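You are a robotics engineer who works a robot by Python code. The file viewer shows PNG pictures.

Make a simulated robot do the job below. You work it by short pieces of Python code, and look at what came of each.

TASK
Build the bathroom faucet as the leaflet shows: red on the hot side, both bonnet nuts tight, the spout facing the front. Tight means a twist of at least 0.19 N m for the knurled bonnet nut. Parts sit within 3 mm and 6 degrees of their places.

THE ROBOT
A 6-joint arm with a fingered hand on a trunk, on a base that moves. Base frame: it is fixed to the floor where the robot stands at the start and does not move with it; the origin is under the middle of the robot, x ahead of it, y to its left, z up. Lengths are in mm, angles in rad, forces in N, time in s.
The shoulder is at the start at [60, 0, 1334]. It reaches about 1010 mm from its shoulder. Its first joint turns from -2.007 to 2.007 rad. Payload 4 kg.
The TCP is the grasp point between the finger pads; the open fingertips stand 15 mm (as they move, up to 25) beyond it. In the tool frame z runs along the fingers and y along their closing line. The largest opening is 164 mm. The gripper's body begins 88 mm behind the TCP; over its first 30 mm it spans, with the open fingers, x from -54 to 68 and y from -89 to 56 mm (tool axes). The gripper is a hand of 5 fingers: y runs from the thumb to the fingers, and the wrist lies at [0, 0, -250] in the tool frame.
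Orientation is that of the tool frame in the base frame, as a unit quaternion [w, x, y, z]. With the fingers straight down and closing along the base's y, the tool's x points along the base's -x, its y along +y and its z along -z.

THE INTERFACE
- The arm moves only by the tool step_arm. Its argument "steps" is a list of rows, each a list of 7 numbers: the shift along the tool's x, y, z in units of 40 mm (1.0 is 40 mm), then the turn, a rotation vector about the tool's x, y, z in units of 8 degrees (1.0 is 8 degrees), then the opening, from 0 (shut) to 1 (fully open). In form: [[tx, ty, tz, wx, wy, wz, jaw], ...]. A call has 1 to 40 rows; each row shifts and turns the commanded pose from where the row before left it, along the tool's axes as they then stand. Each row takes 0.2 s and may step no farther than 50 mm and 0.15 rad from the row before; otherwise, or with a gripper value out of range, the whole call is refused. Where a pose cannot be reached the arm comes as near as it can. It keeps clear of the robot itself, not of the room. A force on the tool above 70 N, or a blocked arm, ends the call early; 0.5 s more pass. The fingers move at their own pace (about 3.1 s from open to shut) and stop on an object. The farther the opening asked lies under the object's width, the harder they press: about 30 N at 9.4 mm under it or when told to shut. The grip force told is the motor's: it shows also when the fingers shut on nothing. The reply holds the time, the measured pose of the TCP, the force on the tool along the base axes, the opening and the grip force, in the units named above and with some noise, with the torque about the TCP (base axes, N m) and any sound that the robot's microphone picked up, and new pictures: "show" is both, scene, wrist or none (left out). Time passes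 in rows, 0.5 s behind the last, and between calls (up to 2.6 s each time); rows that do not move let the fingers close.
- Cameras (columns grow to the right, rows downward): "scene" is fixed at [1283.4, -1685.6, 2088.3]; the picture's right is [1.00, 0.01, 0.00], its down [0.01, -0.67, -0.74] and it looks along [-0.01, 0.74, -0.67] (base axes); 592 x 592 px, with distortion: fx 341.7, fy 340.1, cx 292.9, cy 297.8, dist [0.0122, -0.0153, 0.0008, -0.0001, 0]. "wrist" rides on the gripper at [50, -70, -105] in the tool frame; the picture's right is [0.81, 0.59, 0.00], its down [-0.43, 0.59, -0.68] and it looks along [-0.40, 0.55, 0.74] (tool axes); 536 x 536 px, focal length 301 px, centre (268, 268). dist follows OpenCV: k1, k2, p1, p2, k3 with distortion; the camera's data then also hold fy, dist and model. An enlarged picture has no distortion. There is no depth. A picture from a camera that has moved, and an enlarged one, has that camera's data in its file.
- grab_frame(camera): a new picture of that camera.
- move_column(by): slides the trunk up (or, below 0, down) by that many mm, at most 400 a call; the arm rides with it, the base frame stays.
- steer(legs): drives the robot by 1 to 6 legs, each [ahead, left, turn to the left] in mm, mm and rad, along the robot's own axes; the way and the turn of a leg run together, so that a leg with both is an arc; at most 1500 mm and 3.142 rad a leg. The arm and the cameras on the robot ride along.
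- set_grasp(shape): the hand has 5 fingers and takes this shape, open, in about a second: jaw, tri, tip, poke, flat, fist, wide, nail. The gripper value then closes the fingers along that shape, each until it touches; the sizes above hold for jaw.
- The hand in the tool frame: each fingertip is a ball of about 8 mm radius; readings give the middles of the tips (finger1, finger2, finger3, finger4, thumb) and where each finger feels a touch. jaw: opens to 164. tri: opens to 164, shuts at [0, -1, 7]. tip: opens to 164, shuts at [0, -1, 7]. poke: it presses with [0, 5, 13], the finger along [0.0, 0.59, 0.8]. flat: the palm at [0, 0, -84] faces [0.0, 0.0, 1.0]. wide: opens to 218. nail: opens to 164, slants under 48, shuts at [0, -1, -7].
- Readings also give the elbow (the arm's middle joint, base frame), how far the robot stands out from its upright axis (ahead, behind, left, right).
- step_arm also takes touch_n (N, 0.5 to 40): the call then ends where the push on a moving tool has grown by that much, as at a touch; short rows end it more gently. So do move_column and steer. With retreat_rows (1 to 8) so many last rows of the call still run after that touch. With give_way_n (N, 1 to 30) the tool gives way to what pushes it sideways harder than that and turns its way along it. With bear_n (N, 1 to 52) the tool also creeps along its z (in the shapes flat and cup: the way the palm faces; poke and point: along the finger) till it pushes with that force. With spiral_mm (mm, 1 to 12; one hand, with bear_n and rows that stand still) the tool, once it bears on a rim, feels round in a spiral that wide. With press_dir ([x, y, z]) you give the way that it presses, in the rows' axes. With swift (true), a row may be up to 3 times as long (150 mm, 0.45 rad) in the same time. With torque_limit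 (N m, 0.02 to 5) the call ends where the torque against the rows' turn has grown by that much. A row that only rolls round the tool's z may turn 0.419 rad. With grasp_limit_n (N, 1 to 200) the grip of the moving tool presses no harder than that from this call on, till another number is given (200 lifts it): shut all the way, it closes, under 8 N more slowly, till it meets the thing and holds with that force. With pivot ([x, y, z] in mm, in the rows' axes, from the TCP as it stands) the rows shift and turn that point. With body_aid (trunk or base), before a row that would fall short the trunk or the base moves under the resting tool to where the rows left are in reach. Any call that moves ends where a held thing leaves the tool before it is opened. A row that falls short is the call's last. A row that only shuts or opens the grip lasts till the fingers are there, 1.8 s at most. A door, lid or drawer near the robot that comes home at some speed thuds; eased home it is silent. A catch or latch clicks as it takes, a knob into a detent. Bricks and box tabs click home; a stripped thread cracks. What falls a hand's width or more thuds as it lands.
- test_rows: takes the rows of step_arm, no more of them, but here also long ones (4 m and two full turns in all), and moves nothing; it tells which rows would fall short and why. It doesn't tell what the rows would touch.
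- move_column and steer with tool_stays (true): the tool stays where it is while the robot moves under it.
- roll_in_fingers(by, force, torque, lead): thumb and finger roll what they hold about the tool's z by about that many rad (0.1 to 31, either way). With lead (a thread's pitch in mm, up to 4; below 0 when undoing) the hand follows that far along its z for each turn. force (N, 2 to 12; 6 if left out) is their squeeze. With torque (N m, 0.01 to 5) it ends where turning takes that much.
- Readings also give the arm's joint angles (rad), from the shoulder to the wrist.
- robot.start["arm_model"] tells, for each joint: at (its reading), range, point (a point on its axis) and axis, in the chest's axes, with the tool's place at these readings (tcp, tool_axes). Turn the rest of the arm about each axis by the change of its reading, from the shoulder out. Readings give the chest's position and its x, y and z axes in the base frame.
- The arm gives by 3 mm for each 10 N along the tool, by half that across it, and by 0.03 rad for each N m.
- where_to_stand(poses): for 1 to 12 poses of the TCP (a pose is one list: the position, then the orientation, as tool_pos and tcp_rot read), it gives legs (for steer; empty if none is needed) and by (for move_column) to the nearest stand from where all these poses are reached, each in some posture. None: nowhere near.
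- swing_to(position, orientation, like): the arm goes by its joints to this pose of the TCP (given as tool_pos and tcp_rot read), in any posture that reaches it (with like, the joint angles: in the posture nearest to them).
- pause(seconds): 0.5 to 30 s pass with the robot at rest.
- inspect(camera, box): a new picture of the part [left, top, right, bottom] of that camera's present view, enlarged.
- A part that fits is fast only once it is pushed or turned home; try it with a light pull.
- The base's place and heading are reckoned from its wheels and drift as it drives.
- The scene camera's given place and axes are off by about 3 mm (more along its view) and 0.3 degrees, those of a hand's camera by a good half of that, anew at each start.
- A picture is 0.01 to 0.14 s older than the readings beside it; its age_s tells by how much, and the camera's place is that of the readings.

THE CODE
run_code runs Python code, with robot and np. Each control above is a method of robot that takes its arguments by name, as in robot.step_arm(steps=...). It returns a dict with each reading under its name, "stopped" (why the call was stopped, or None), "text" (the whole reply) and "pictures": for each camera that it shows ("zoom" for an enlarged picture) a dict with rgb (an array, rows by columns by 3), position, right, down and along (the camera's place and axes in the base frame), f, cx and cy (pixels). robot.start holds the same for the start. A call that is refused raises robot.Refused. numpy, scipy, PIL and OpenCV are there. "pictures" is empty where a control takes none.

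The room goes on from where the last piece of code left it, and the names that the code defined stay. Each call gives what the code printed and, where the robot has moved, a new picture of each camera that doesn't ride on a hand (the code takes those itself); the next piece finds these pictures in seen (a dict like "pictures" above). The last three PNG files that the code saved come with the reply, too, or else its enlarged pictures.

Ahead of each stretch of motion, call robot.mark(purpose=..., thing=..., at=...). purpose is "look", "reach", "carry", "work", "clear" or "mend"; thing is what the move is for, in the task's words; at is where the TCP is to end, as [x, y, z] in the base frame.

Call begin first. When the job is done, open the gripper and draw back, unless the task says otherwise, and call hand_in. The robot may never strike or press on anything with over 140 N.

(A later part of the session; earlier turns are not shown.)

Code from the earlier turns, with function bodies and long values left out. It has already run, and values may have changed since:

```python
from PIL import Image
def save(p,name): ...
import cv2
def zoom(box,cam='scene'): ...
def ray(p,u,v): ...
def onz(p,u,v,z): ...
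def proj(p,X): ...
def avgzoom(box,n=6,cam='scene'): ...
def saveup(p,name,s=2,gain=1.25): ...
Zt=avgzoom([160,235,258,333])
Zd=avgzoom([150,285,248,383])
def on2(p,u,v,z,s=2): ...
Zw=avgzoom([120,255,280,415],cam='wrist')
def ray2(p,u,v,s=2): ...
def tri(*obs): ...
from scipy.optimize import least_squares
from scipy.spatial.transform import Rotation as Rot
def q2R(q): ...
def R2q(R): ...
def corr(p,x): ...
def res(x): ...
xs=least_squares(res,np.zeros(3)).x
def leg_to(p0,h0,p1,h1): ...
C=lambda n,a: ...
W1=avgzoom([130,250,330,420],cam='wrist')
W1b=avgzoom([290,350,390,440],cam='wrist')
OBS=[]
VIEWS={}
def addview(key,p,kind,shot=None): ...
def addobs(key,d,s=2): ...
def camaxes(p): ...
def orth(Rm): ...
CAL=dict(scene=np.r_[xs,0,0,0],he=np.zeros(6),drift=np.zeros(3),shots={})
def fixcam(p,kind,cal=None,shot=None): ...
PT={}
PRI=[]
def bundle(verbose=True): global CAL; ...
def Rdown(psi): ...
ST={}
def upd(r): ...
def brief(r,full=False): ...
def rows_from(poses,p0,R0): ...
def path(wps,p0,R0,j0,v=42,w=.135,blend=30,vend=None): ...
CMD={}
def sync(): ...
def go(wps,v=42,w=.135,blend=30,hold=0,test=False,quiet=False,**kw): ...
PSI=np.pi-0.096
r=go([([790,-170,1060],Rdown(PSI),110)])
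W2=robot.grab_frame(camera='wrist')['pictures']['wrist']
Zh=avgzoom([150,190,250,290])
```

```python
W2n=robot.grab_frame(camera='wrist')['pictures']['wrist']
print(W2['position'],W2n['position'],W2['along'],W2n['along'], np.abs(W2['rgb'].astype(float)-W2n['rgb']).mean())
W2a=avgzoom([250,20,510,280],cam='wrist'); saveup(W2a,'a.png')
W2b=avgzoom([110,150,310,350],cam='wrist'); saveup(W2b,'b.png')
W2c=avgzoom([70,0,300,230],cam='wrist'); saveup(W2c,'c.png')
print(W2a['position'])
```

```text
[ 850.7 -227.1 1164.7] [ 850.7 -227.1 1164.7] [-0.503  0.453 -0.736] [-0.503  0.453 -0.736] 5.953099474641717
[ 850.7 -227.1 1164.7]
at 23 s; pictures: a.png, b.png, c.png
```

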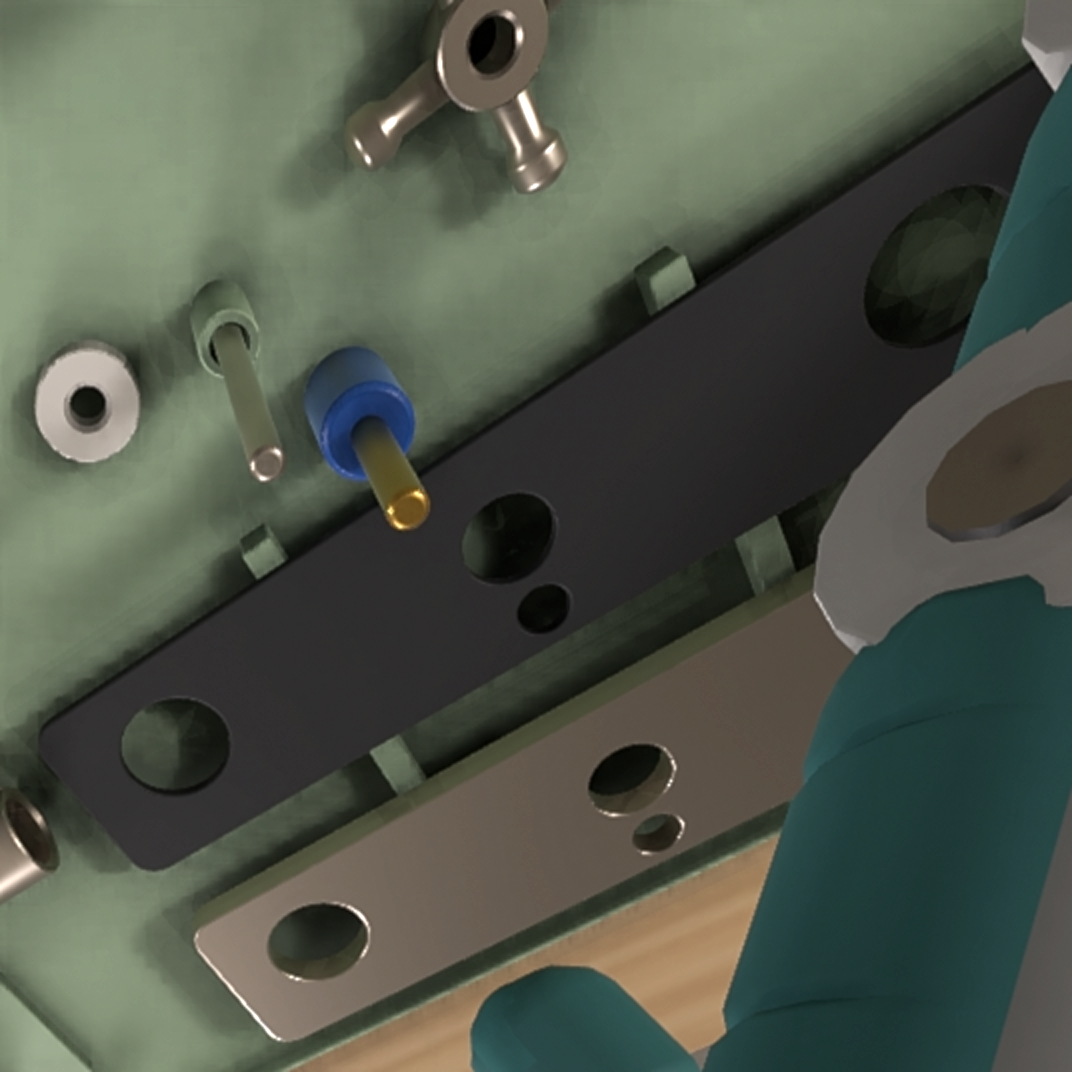

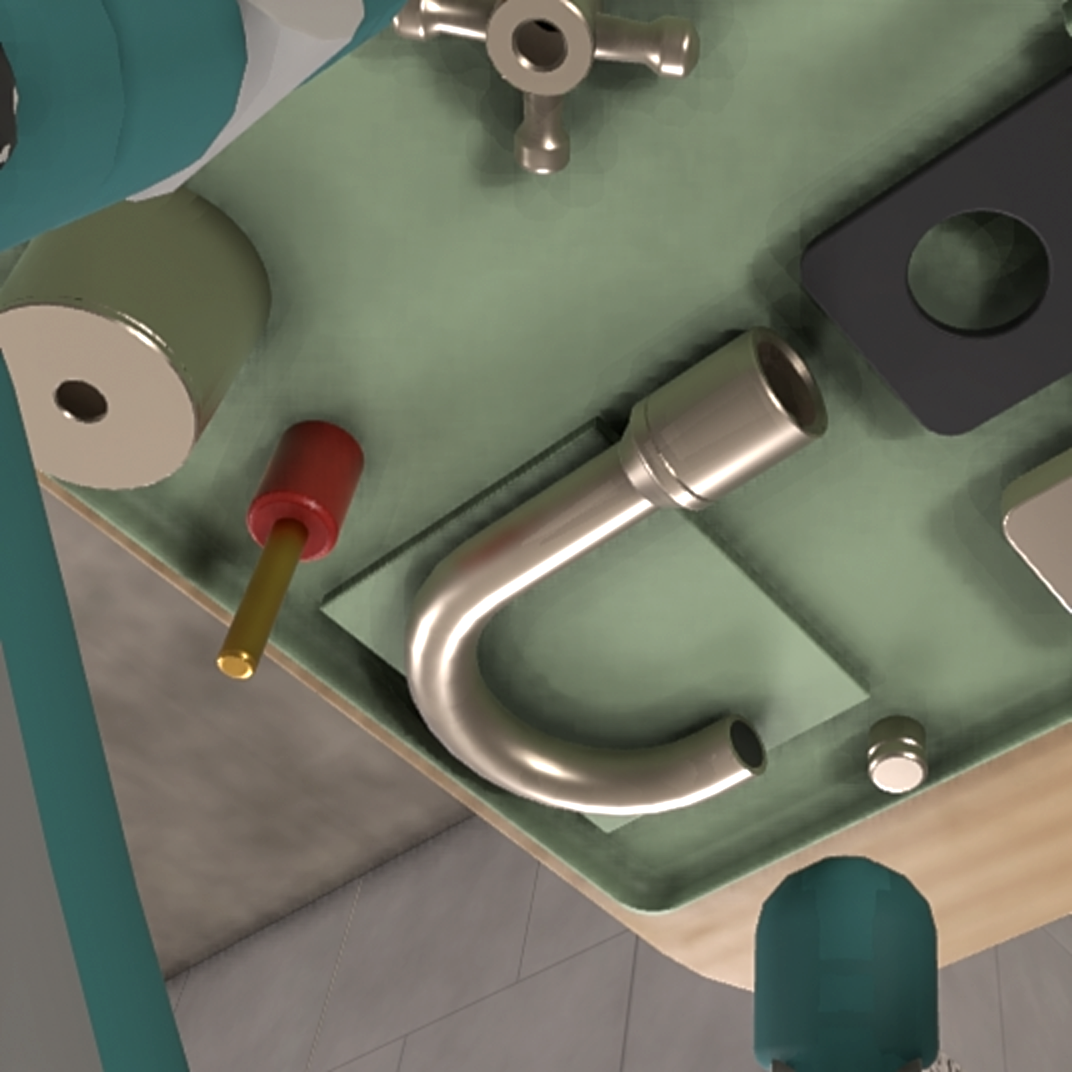

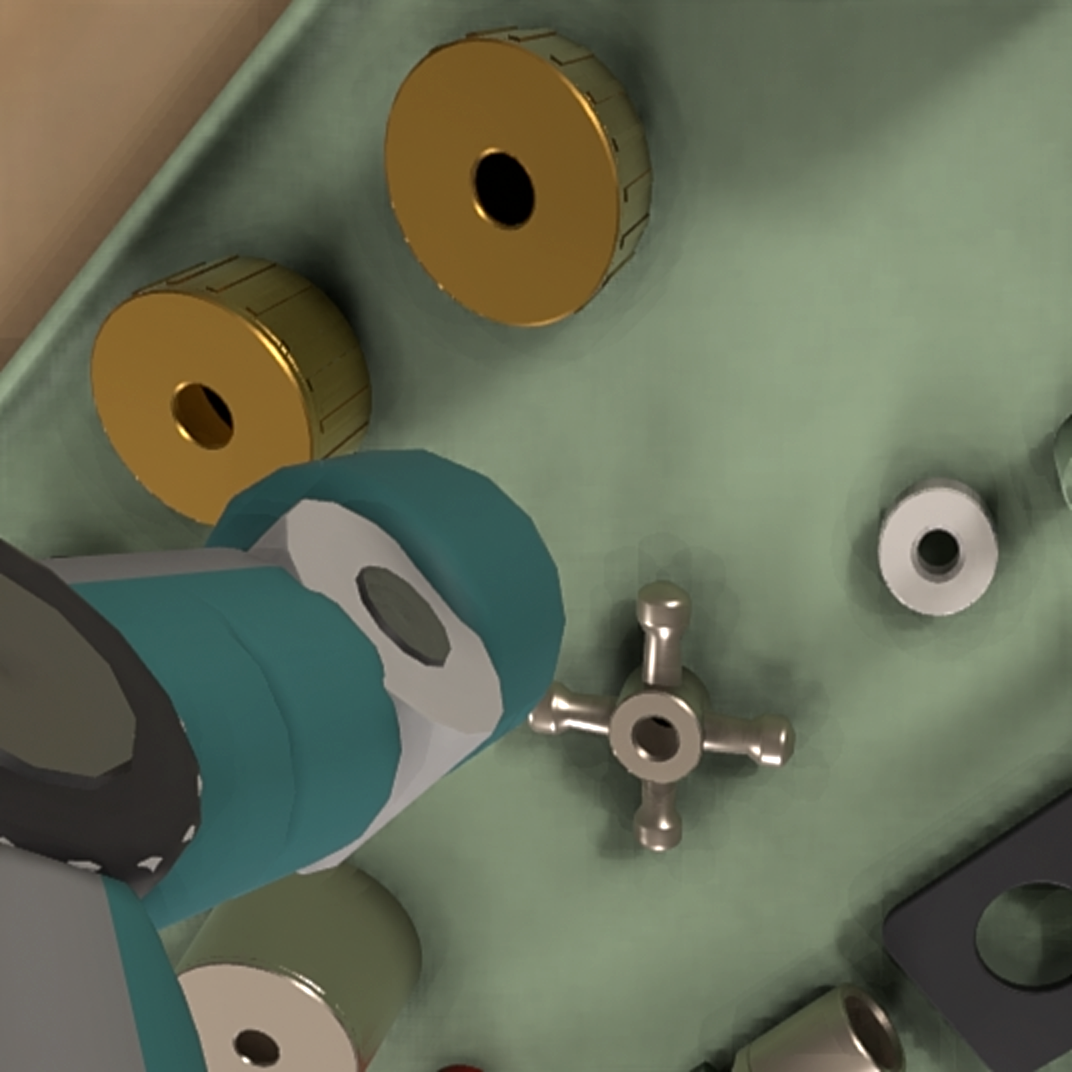

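```python
SHOTLOG=[]
def logshot(name,p,r=None):
    r=r or ST['r']; Rt=q2R(r['tcp_rot']); off=Rt.T@(np.array(p['position'])-np.array(r['tool_pos']))
    SHOTLOG.append((name,np.array(r['tool_pos']),Rt,np.array(p['position']),orth(camaxes(p))))
    print(name,'cam in tool',off.round(1),'axes',np.degrees(Rot.from_matrix(Rt.T@orth(camaxes(p))).as_euler('zxz')).round(2))
logshot('s0',Zw,robot.start); logshot('s2',W2a)
for k,p in (('W2a',W2a),('W2b',W2b),('W2c',W2c)): addview(k,p,'wrist','s2')
addobs('W2a',dict(g_c=(175.5,746.5),g_m=(510,537),g_s=(544.5,608.5),pl_c=(319,941),pl_m=(632,779.5),pl_s=(658.5,833.5),wash2=(87,405),rodtop=(266,463),bluetop=(407,509),han1=(493,44)))
addobs('W2b',dict(g_c=(978.5,273),slv2=(81,402),redtop=(236,664),knob=(897.5,773),han2=(540,44)))
addobs('W2c',dict(nut1=(503.5,189),nut2=(203,415),wash2=(938,554),han2=(656,738),slv2=(257,1047)))
for n in bundle(): print(n,PT[n].round(1))
def cam(p,shot=None,kind='wrist'): return fixcam(p,kind,None,shot)
def topview(c,z,x0,x1,y0,y1,s=4,origin=None,psi=None,gain=1.3):
    """picture on plane z; columns = u axis (a), rows = -n ... generic with origin and angle"""
    us=np.arange(x0,x1,1/s);vs=np.arange(y1,y0,-1/s);U,V=np.meshgrid(us,vs)
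    o=np.zeros(2) if origin is None else np.array(origin[:2]); th=psi or 0
    X=np.stack([o[0]+U*np.cos(th)-V*np.sin(th),o[1]+U*np.sin(th)+V*np.cos(th),np.full_like(U,z)],-1)
    uv=proj(c,X).astype(np.float32)
    im=cv2.remap(c['rgb'],uv[...,0],uv[...,1],cv2.INTER_CUBIC); im=np.clip(im*gain,0,255).astype(np.uint8).copy()
    for g in np.arange(np.ceil(x0/10)*10,x1,10):
        xx=int(round((g-x0)*s)); cv2.line(im,(xx,0),(xx,8),(255,255,0),1); cv2.putText(im,str(int(g)),(xx-10,20),0,.35,(255,255,0),1)
        for hh in np.arange(np.ceil(y0/10)*10,y1,10): cv2.circle(im,(xx,int(round((y1-hh)*s))),1,(255,255,0),-1)
    for g in np.arange(np.ceil(y0/10)*10,y1,10):
        yy=int(round((y1-g)*s)); cv2.putText(im,str(int(g)),(2,yy+4),0,.35,(255,255,0),1)
    return im
ga=np.arctan2(*(PT['g_c']-PT['g_m'])[[1,0]]); print('gasket angle',np.degrees(ga),'plate',np.degrees(np.arctan2(*(PT['pl_c']-PT['pl_h'])[[1,0]])))
Image.fromarray(topview(cam(W2a,'s2'),PT['g_m'][2],-100,130,-70,120,5,PT['g_m'],ga,1.8)).save('a.png')
Image.fromarray(topview(cam(W2a,'s2'),PT['pl_m'][2],-100,130,-70,120,5,PT['g_m'],ga,1.8)).save('b.png')
```

```text
s0 cam in tool [  52.   -69.9 -105.3] axes [ 179.99   42.72 -143.97]
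s2 cam in tool [  49.5  -68.6 -104.6] axes [-179.93   42.54 -143.97]
Zt rms px 0.28 []
Zd rms px 0.38 []
Zw rms px 0.33 []
W1 rms px 0.35 []
W1b rms px 0.07 []
W2a rms px 0.26 []
W2b rms px 0.19 []
W2c rms px 0.3 []
scene [0.257 0.112 0.096] [1.037 1.249 0.543] he [ 0.083 -0.165  0.094] [ 0.508 -0.569 -0.284] drift [ 13.772 -13.129   0.003]
Zw [-0.028  0.018 -0.031] [-0.016 -0.024 -0.134]
s1 [-0.    -0.001  0.017] [ 0.021  0.007 -0.025]
s2 [ 0.019  0.011 -0.014] [-0.023 -0.004  0.15 ]
pl_c [ 629.4 -125.   874.4]
pl_m [ 620.1 -219.6  874.4]
pl_s [ 598.7 -217.5  874.4]
g_c [ 706.1 -132.6  867.9]
g_m [ 697.1 -227.1  868.4]
g_s [ 675.3 -225.   868.1]
redtop [766.   16.8 927.8]
slv2 [817.9   4.3 902.8]
capB [907.4  14.7 865.5]
ring [892.  -23.9 863.7]
han2 [ 799.3 -103.7  872.6]
han1 [ 783.5 -269.8  872.5]
knob [602.5 -21.  868.7]
nut2 [891.6 -96.4 890.5]
nut1 [ 876.  -160.4  890.3]
wash2 [ 784.6 -170.3  861.9]
wash1 [ 860.5 -359.4  861.7]
bluetop [ 745.8 -215.6  928.2]
rodtop [ 778.3 -203.7  952.3]
cold [ 867.2 -483.7  936. ]
pl_h [ 610.6 -313.5  874.6]
gasket angle 84.55143666917576 plate 84.32258728692268
at 23 s; pictures: a.png, b.png
```

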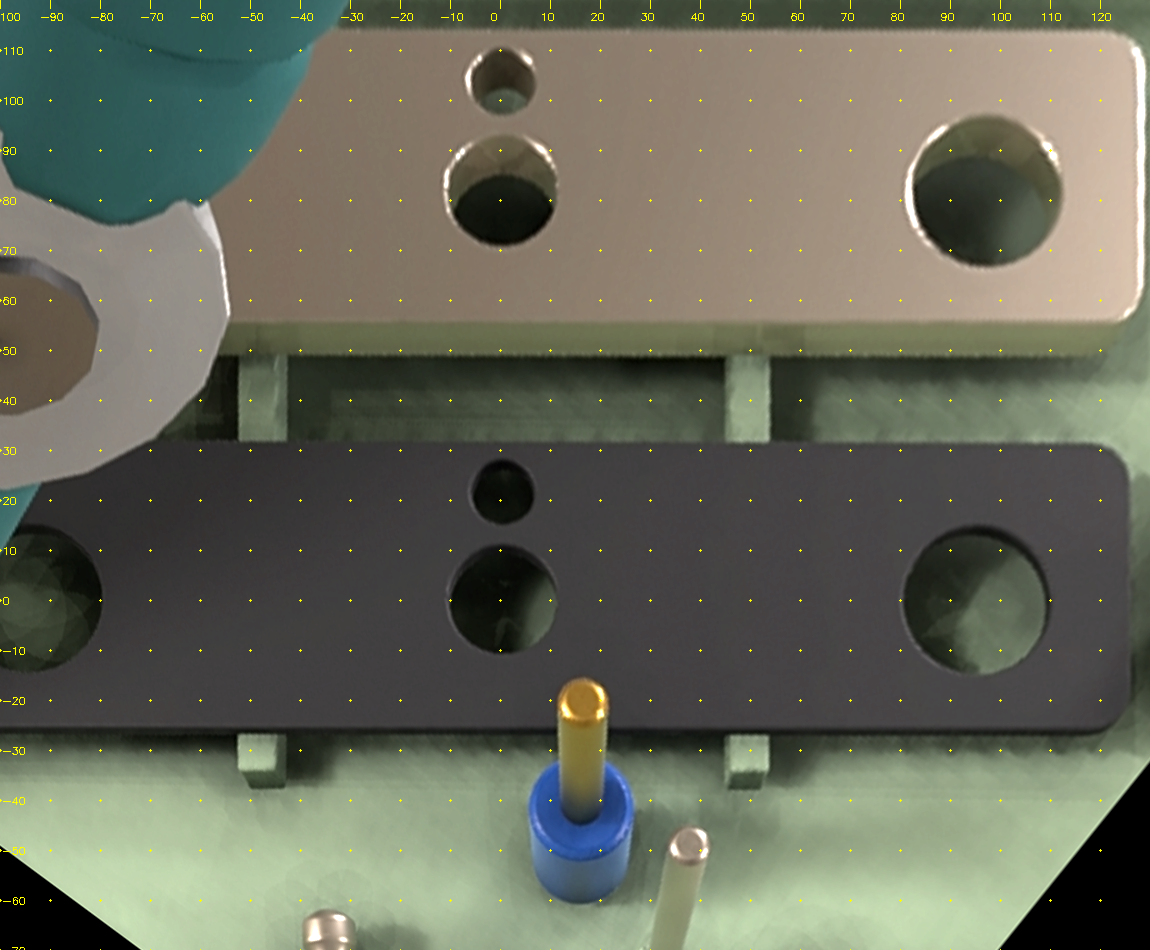

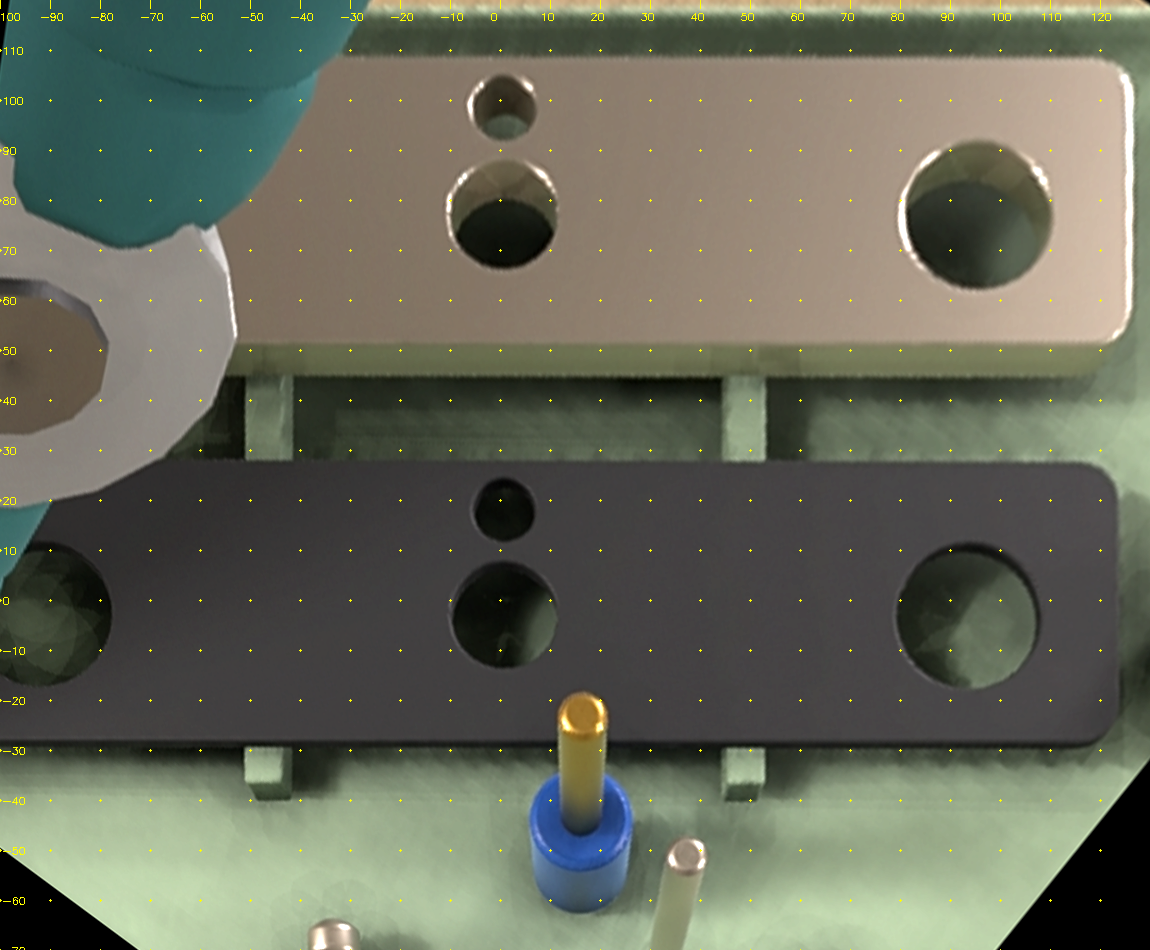

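```python
Zh2=avgzoom([168,228,228,288],n=8); c=cam(Zh2,kind='scene')
im=cv2.resize(Zh2['rgb'],None,fx=2,fy=2,interpolation=cv2.INTER_CUBIC).copy(); im=np.clip(im*1.4,0,255).astype(np.uint8)
tips=ST['p']+np.array(ST['r']['fingertips'])@ST['R'].T
for t in tips:
    uv=proj(c,t)*2+.5; rad=8*2*c['f']/((t-c['position'])@c['along']); cv2.circle(im,(int(uv[0]),int(uv[1])),int(rad),(255,0,0),1)
Image.fromarray(im).save('a.png')
c2=cam(W2,'s2'); im=cv2.resize(W2['rgb'],None,fx=2,fy=2,interpolation=cv2.INTER_CUBIC).copy()
for t in tips:
    d=np.random.randn(600,3); d/=np.linalg.norm(d,axis=1)[:,None]
    uv=proj(c2,t+8*d)*2+.5; cv2.polylines(im,[cv2.convexHull(uv.astype(np.int32))],True,(255,0,0),1)
Image.fromarray(im).save('b.png')
def infinger(c,uv,ang,off):
    o,d=ray2(c,*uv); o=ST['R'].T@(o-ST['p']); d=ST['R'].T@d
    e=np.array([np.cos(ang),np.sin(ang),0]); n=np.array([-np.sin(ang),np.cos(ang),0]); off=off*np.sign(o@n)
    X=o+d*(off-o@n)/(d@n); return round(X@e,1),round(X[2],1)
cs=cam(Zh,kind='scene')
for n,uv in dict(base=(700,620),j2=(745,662),j3=(733,722)).items(): print('thumb',n,infinger(cs,uv,-np.pi/2,0 if n=='base' else 10))
for n,uv in dict(base=(462,595),j2=(432,699),j3=(455,761)).items(): print('f2',n,infinger(cs,uv,np.radians(54),0 if n=='base' else 9))
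for n,uv in dict(j2=(140,285),j3=(313,263)).items(): print('thumb w',n,infinger(c2,uv,-np.pi/2,10))
```

```text
thumb base (np.float64(54.4), np.float64(-62.3))
thumb j2 (np.float64(75.5), np.float64(-48.4))
thumb j3 (np.float64(64.6), np.float64(-15.8))
f2 base (np.float64(48.6), np.float64(-86.7))
f2 j2 (np.float64(73.2), np.float64(-46.2))
f2 j3 (np.float64(70.1), np.float64(-12.5))
thumb w j2 (np.float64(73.8), np.float64(-49.7))
thumb w j3 (np.float64(64.4), np.float64(-20.6))
at 23 s; pictures: a.png, b.png
```

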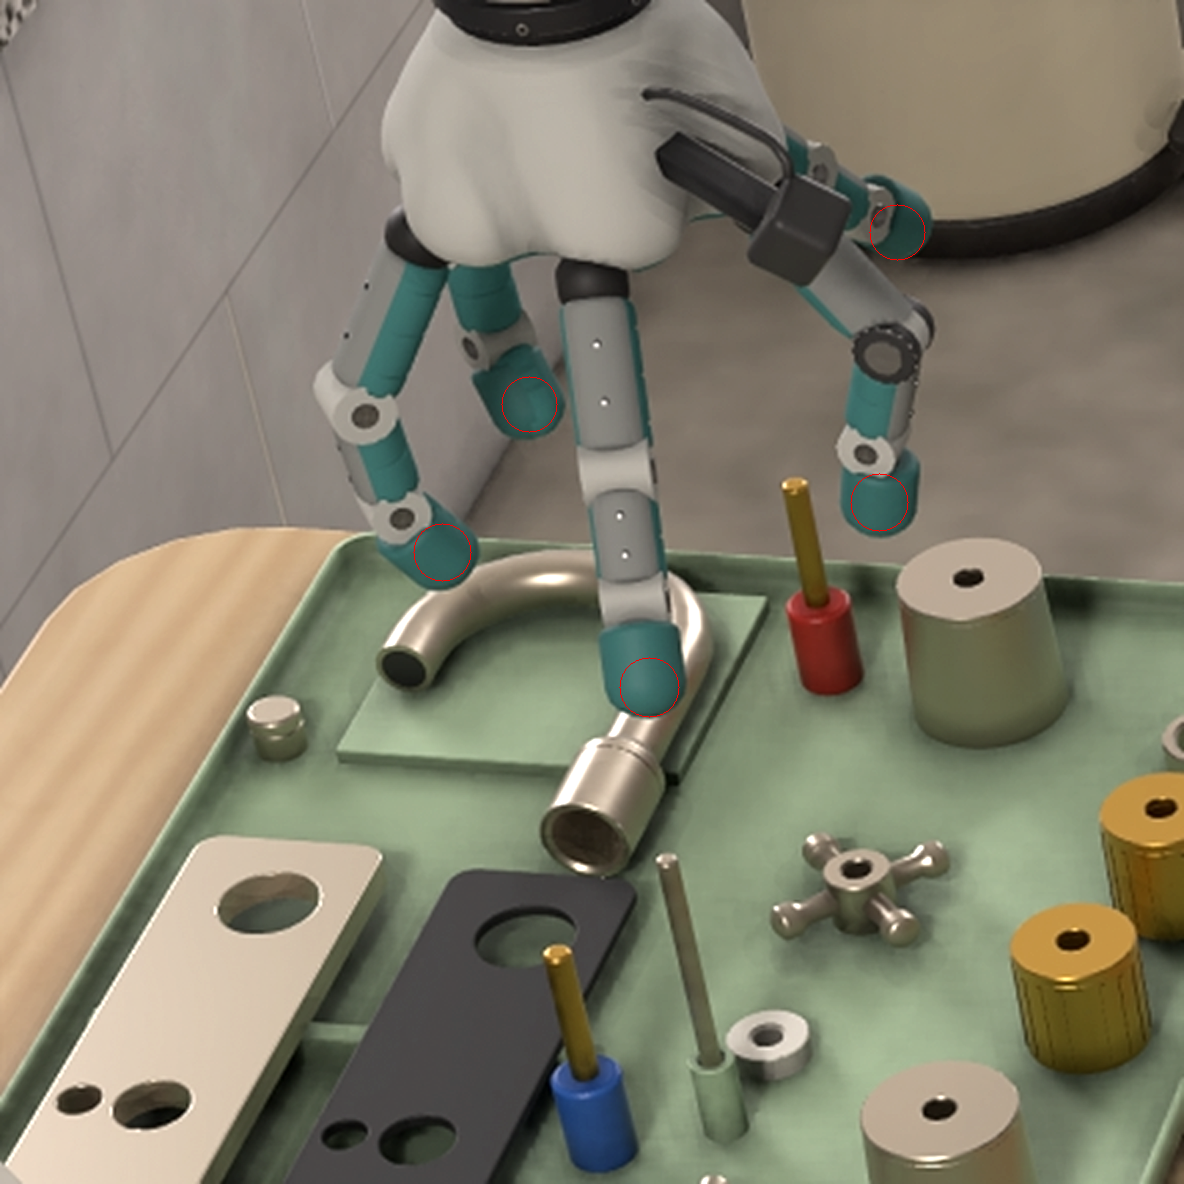

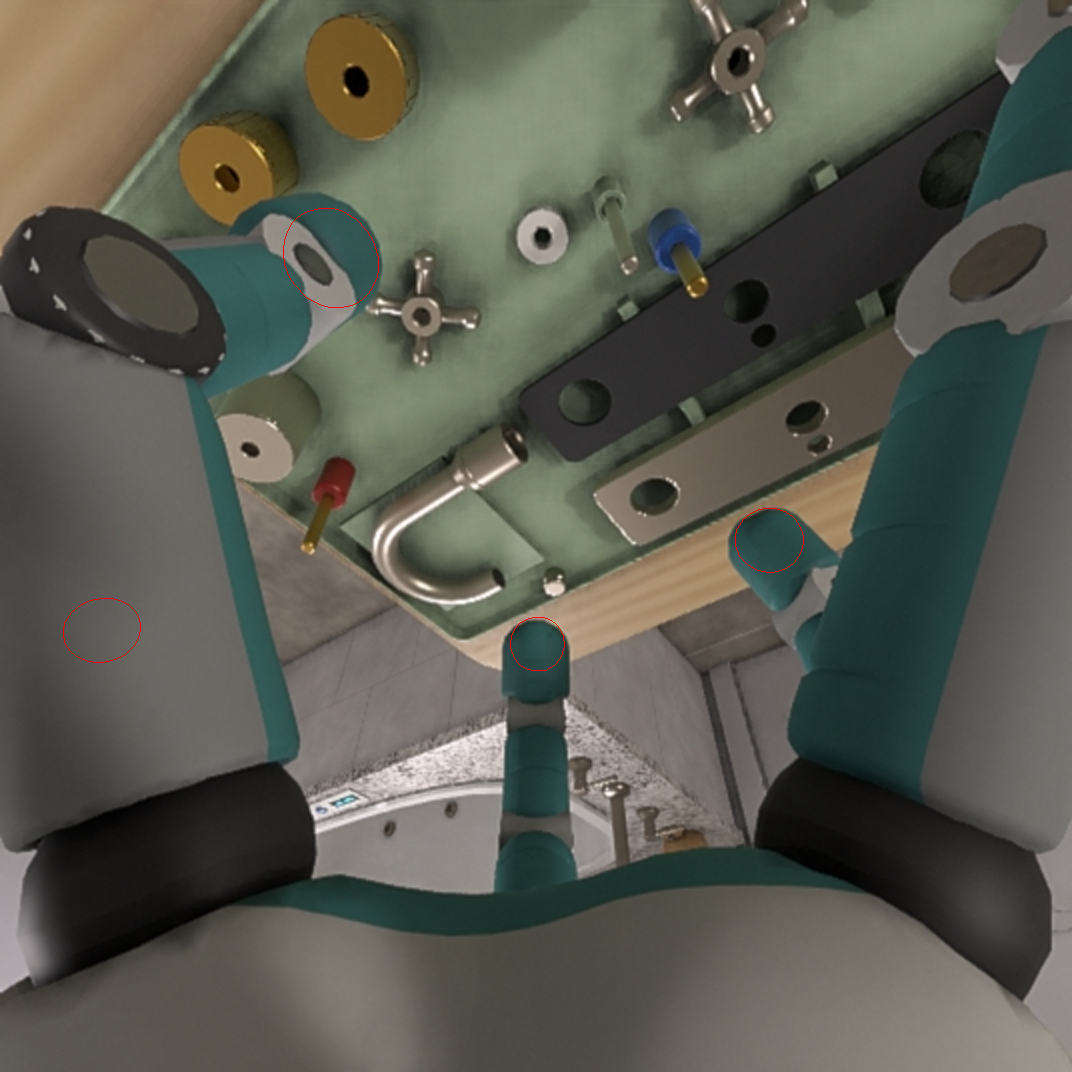

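```python
gu=np.array([np.cos(ga),np.sin(ga),0]); gv=np.array([-np.sin(ga),np.cos(ga),0])
G=PT['g_m']+gu*-5+gv*6.8; PSI=ga+np.pi/2
r=go([([G[0]+10,G[1]+5,985],Rdown(PSI),73),([G[0],G[1],910],None,73)],v=35,hold=1); print(r['joint angles'])
W3=robot.grab_frame(camera='wrist')['pictures']['wrist']; saveup(W3,'a.png'); logshot('s3',W3)
Zh=avgzoom([160,245,230,315]); saveup(Zh,'b.png')
```

```text
t 26.1 pos [688.7, -231.0, 910.2] psi 3.0425 z [ 0.002  0.004 -1.   ] F [-0.9, -0.1, 0.0] T [0.0, -0.01, -0.01] w 71.0 gf 0.0 stopped None
    fingertips: [[112.7, -37.0, -10.3], [25.2, 36.0, 6.1], [-26.0, 36.3, 6.7], [-112.5, -36.1, -11.4], [0.2, -44.1, 6.6]]
    err [-1.1  0.5  0.2] rot deg [ 0.24 -0.09 -0.23]
[-0.051, 1.119, 0.0, 1.349, -0.007, 0.674, 0.045]
s3 cam in tool [  50.4  -69.7 -104.6] axes [ 179.95   42.63 -144.08]
at 26 s; pictures: scene, a.png, b.png
```

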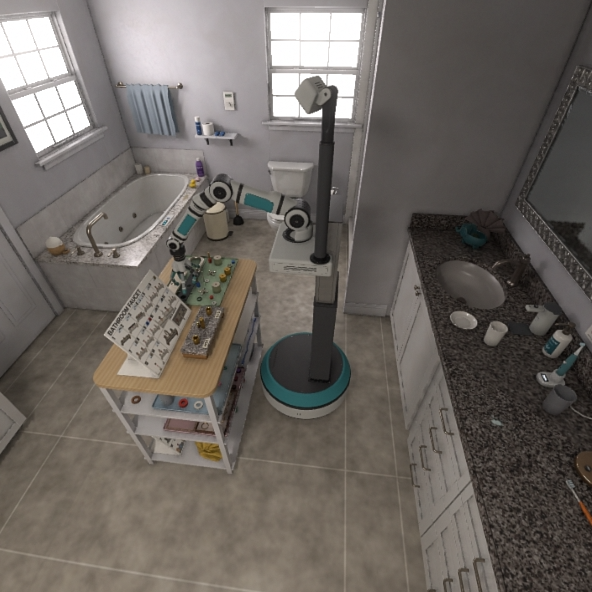

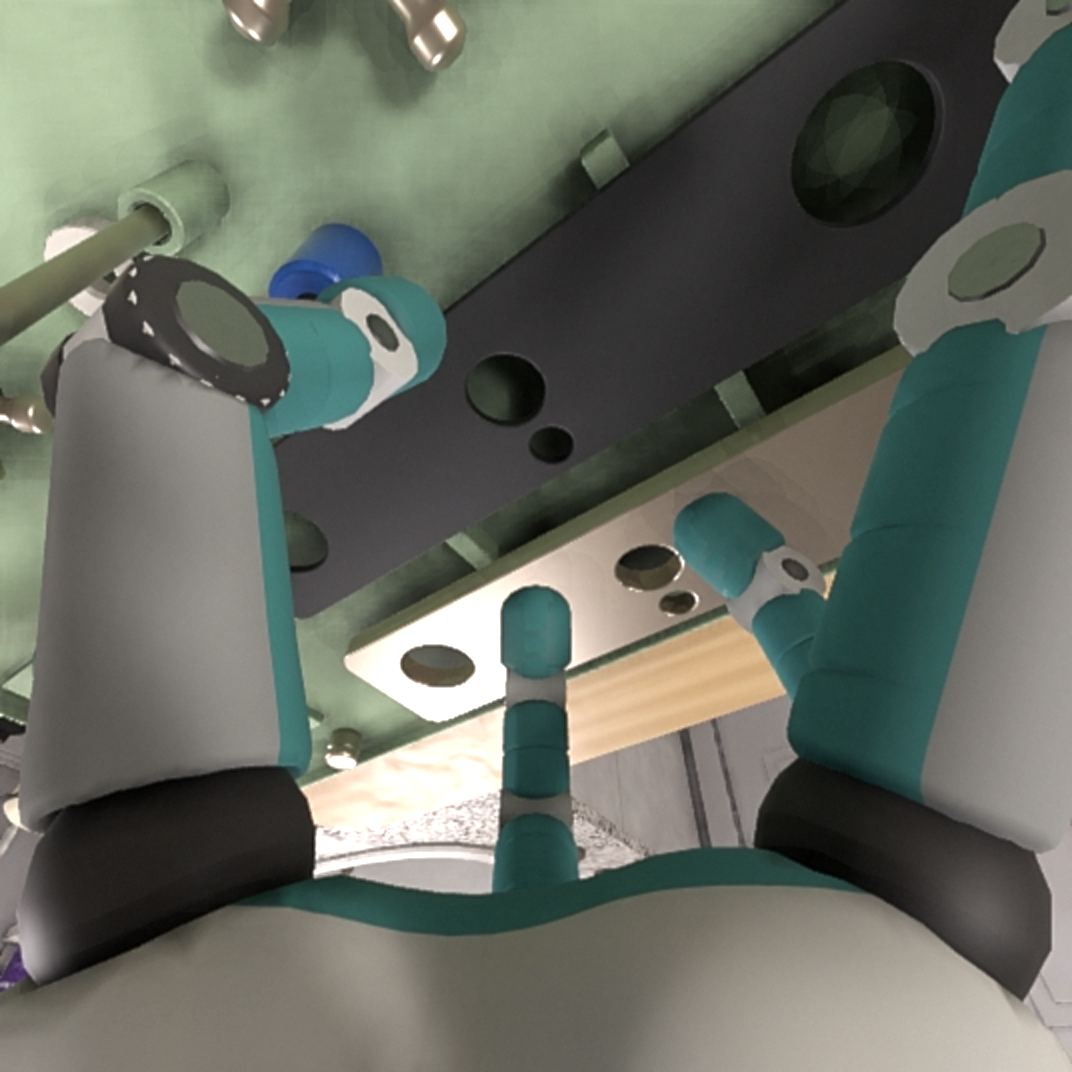

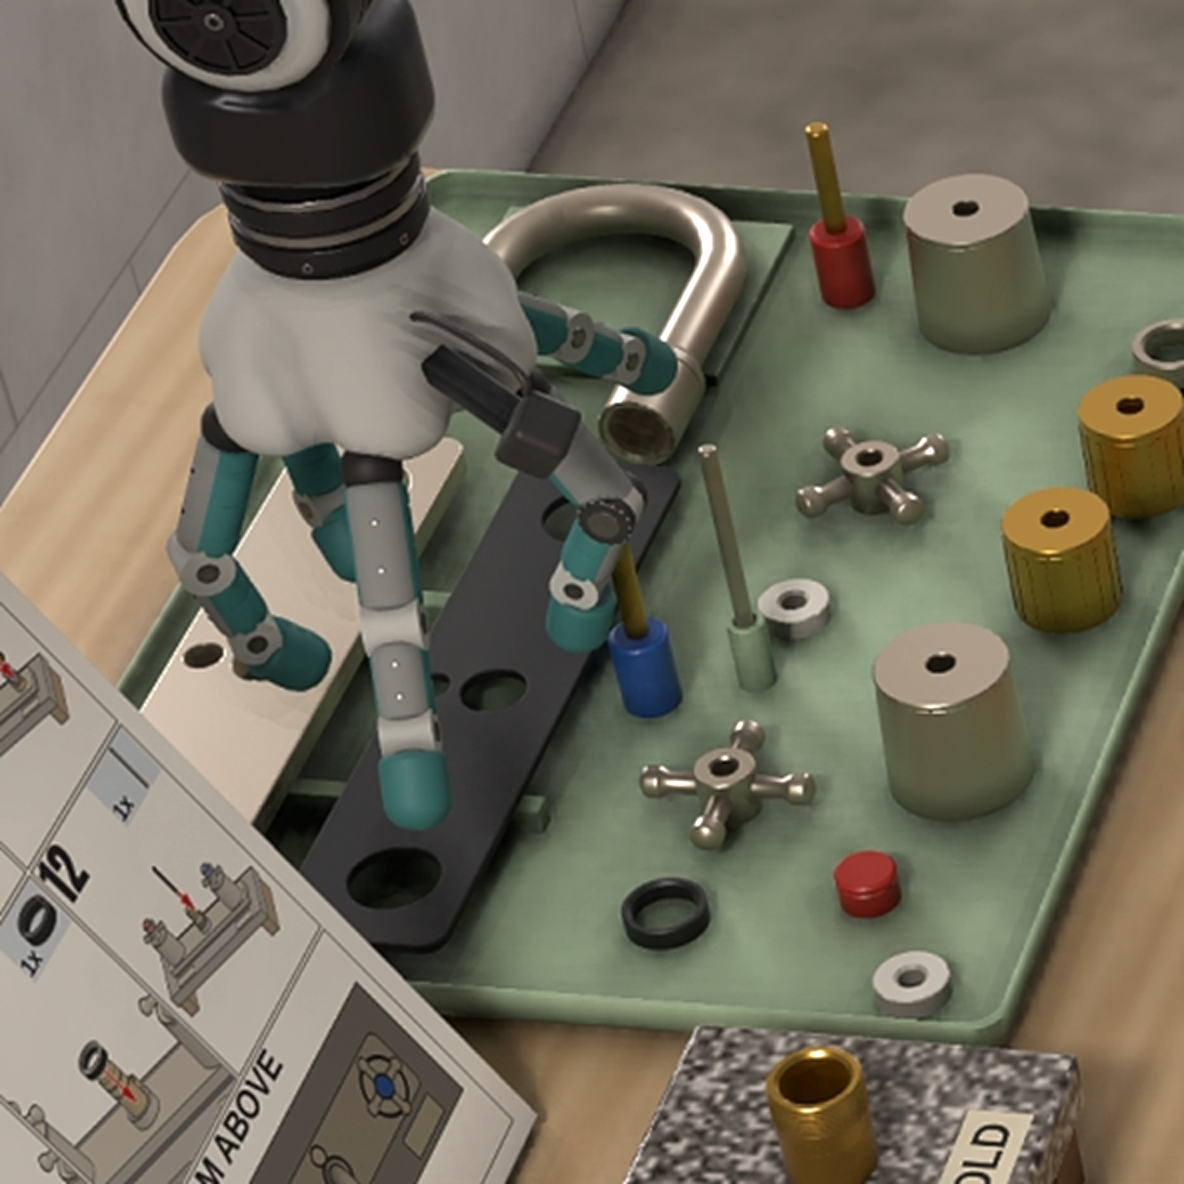

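```python
addview('W3',W3,'wrist','s3')
addobs('W3',dict(g_m=(505.5,389.5),g_s=(551.5,444.5),g_h=(867,143),pl_c=(437.5,665.5),pl_m=(650,567),pl_s=(678.5,602),knob=(341,757)))
bundle()
for n in 'g_c g_m g_s g_h pl_c pl_m pl_s pl_h bluetop wash2'.split(): print(n,PT[n].round(1))
c3=cam(W3,'s3'); cs=cam(Zh,kind='scene')
for n,uv in dict(j2=(224,322),j3=(381,331)).items(): print('thumb w',n,infinger(c3,uv,-np.pi/2,10))
print('f2 w',infinger(c3,(794,569),np.radians(54),10))
for n,uv in dict(j2=(606,520),j3=(574,591)).items(): print('thumb',n,infinger(cs,uv,-np.pi/2,10))
for n,uv in dict(j2=(208,573),j3=(257,645)).items(): print('f2',n,infinger(cs,uv,np.radians(54),10))
```

```text
Zt rms px 0.3 []
Zd rms px 0.35 []
Zw rms px 0.35 []
W1 rms px 0.36 []
W1b rms px 0.08 []
W2a rms px 0.27 []
W2b rms px 0.23 []
W2c rms px 0.3 []
W3 rms px 0.34 []
scene [0.274 0.052 0.148] [1.858 0.99  0.688] he [ 0.114 -0.135  0.024] [ 0.932 -0.937 -0.531] drift [ 14.379 -15.104   0.004]
Zw [-0.031  0.009 -0.04 ] [-0.029 -0.02  -0.173]
s1 [-0.01  -0.018  0.033] [ 0.028  0.021 -0.059]
s2 [-0.021 -0.05   0.006] [ 0.316 -0.227 -0.09 ]
s3 [ 0.051  0.049 -0.016] [-0.355  0.207  0.33 ]
g_c [ 706.6 -133.7  866.8]
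g_m [ 697.8 -228.4  867.4]
g_s [ 676.1 -226.3  867.1]
g_h [ 689.4 -323.6  867.7]
pl_c [ 629.8 -126.3  873.3]
pl_m [ 620.6 -221.1  873.3]
pl_s [ 599.3 -219.   873.3]
pl_h [ 611.5 -315.1  873.5]
bluetop [ 746.4 -216.8  927.3]
wash2 [ 785.3 -171.4  860.9]
thumb w j2 (np.float64(67.8), np.float64(-43.6))
thumb w j3 (np.float64(52.3), np.float64(-17.4))
f2 w (np.float64(56.8), np.float64(-12.1))
thumb j2 (np.float64(69.2), np.float64(-44.3))
thumb j3 (np.float64(52.4), np.float64(-13.6))
f2 j2 (np.float64(67.9), np.float64(-42.1))
f2 j3 (np.float64(59.9), np.float64(-9.3))
at 26 s; pictures: none, as the robot has not moved
```

```python
def tipsW(r=None):
    r=r or ST['r']; return np.array(r['tool_pos'])+np.array(r['fingertips'])@q2R(r['tcp_rot']).T
_d=np.random.RandomState(0).randn(1500,3); _d/=np.linalg.norm(_d,axis=1)[:,None]
def overlay(c,name,balls=(),circles=(),pts=(),s=2,gain=1.3):
    im=cv2.resize(c['rgb'],None,fx=s,fy=s,interpolation=cv2.INTER_CUBIC); im=np.clip(im*gain,0,255).astype(np.uint8).copy()
    T=lambda X:((proj(c,X)+.5)*s-.5)
    for t,rad in balls:
        cv2.polylines(im,[cv2.convexHull((T(t+rad*_d)*16).astype(np.int32))],True,(255,0,0),1,cv2.LINE_AA,4)
    th=np.linspace(0,2*np.pi,48,endpoint=False)
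    for cc in circles:
        X=np.array(cc[0])+cc[1]*np.stack([np.cos(th),np.sin(th),0*th],-1)
        for uv in T(X): cv2.circle(im,(int(uv[0]*16),int(uv[1]*16)),16,cc[2] if len(cc)>2 else (0,255,255),-1,cv2.LINE_AA,4)
    for X in pts:
        uv=T(X); cv2.circle(im,(int(uv[0]*16),int(uv[1]*16)),32,(255,0,255),-1,cv2.LINE_AA,4)
    Image.fromarray(im).save(name)
Za=avgzoom([170,270,200,300],n=8)
overlay(cam(Za,kind='scene'),'a.png',[(t,9.5) for t in tipsW()],[(PT['g_m'],11),(PT['g_h'],14.5)])
Wa=avgzoom([170,130,400,360],cam='wrist')
overlay(cam(Wa,'s3'),'b.png',[(t,9.5) for t in tipsW()],[(PT['g_m'],11),(PT['pl_m'],11)])
```

```text
at 26 s; pictures: a.png, b.png
```

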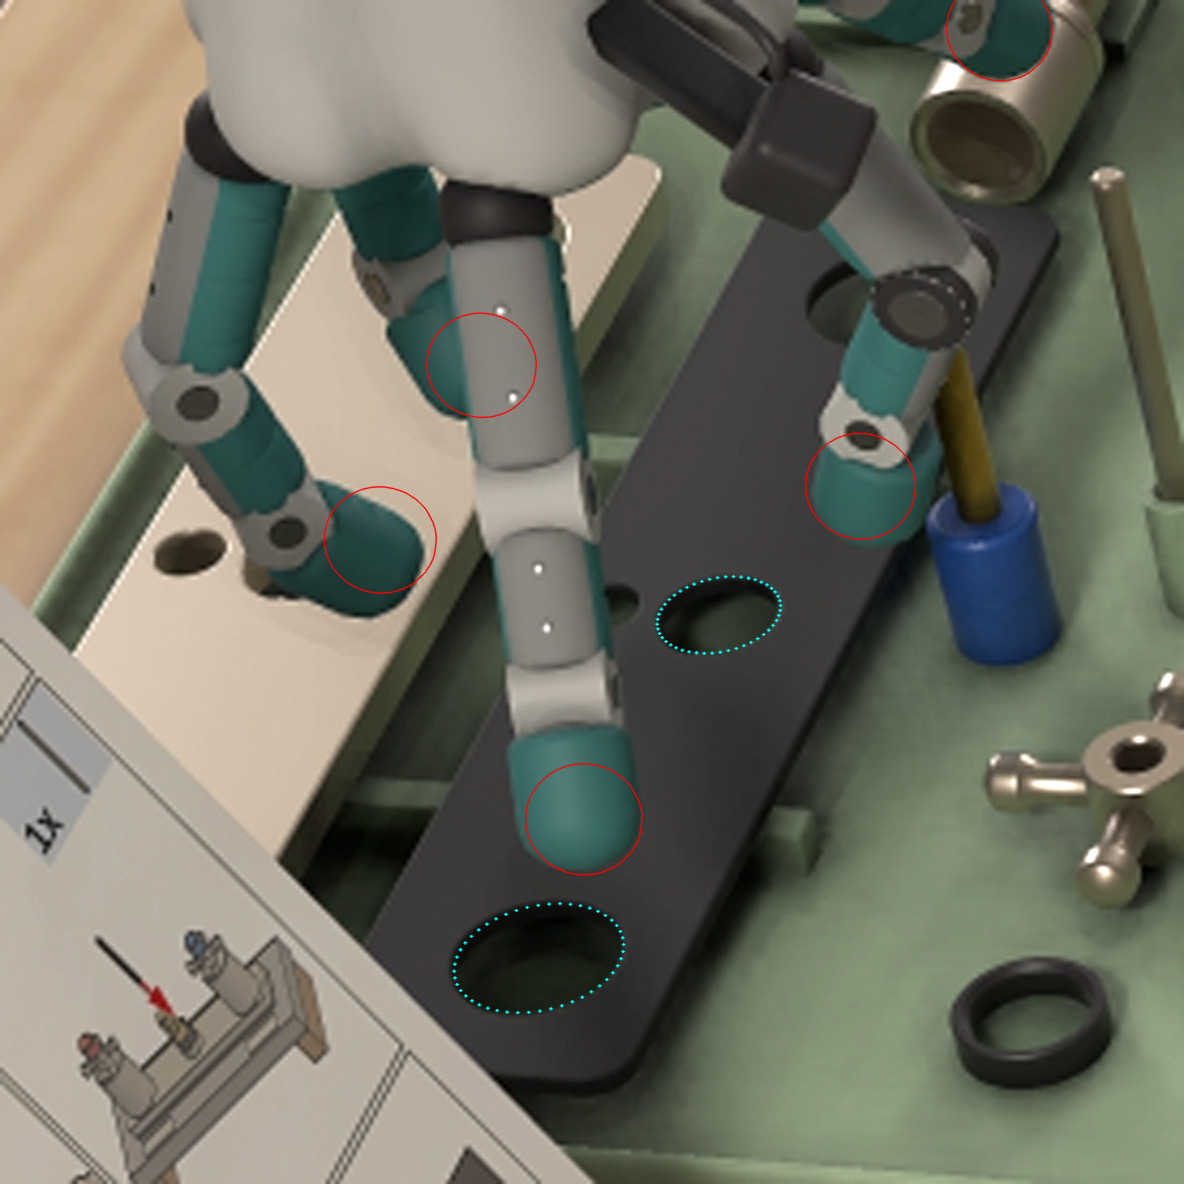

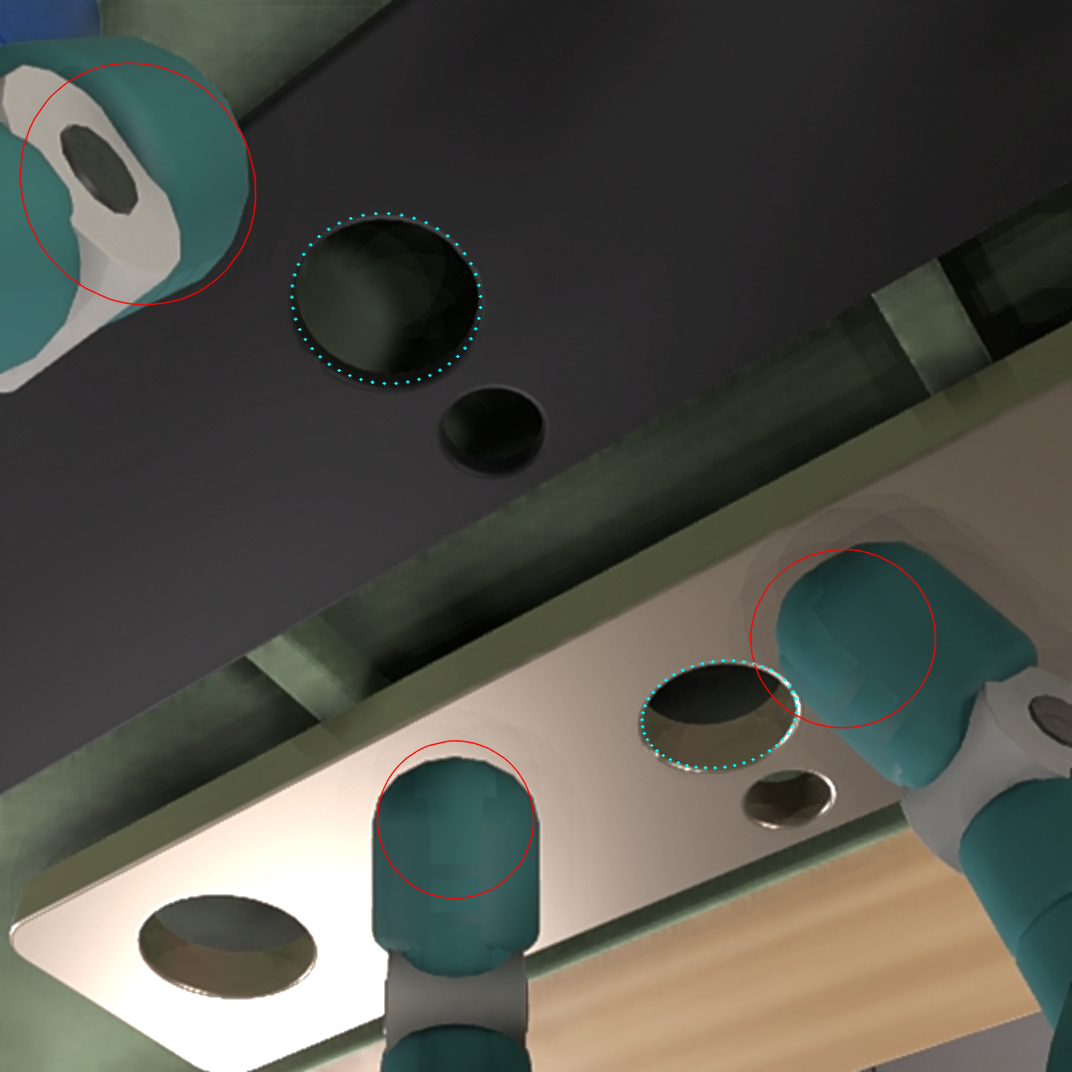

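```python
ga=np.arctan2(*(PT['g_c']-PT['g_h'])[[1,0]]); print(np.degrees(ga))
gu=np.array([np.cos(ga),np.sin(ga),0]); gv=np.array([-np.sin(ga),np.cos(ga),0]); PSI=ga+np.pi/2
sync(); CMD['p']+=[-.3,.1,.2]
G=PT['g_m']+gu*-5+gv*3.4
r=go([([G[0],G[1],893],Rdown(PSI),None),([G[0],G[1],874],None,None)],v=8,blend=5,touch_n=4)
W4=robot.grab_frame(camera='wrist')['pictures']['wrist']; saveup(W4,'a.png'); logshot('s4',W4)
Za=avgzoom([170,272,204,306],n=6); overlay(cam(Za,kind='scene'),'b.png',[(t,8) for t in tipsW()],[(PT['g_m'],11),(PT['g_h'],14.5)])
```

```text
84.81741691553886
t 28.3 pos [693.7, -234.5, 875.3] psi 3.0525 z [-0.001 -0.001 -1.   ] F [2.1, 0.6, 2.1] T [0.02, 0.09, -0.03] w 71.1 gf 0.1 stopped None
    fingertips: [[112.7, -37.0, -10.3], [25.9, 35.0, 7.2], [-26.7, 35.4, 6.0], [-112.5, -36.1, -11.4], [0.2, -44.1, 6.6]]
    touch: [-, [31.7, 47.2, 2.2], [-30.7, 45.2, 2.8], -, -]
    err [-0.3 -1.4  1.3] rot deg [-0.08  0.08  0.08]
s4 cam in tool [  48.9  -70.1 -106.2] axes [-179.97   42.62 -144.05]
at 28 s; pictures: scene, a.png, b.png
```

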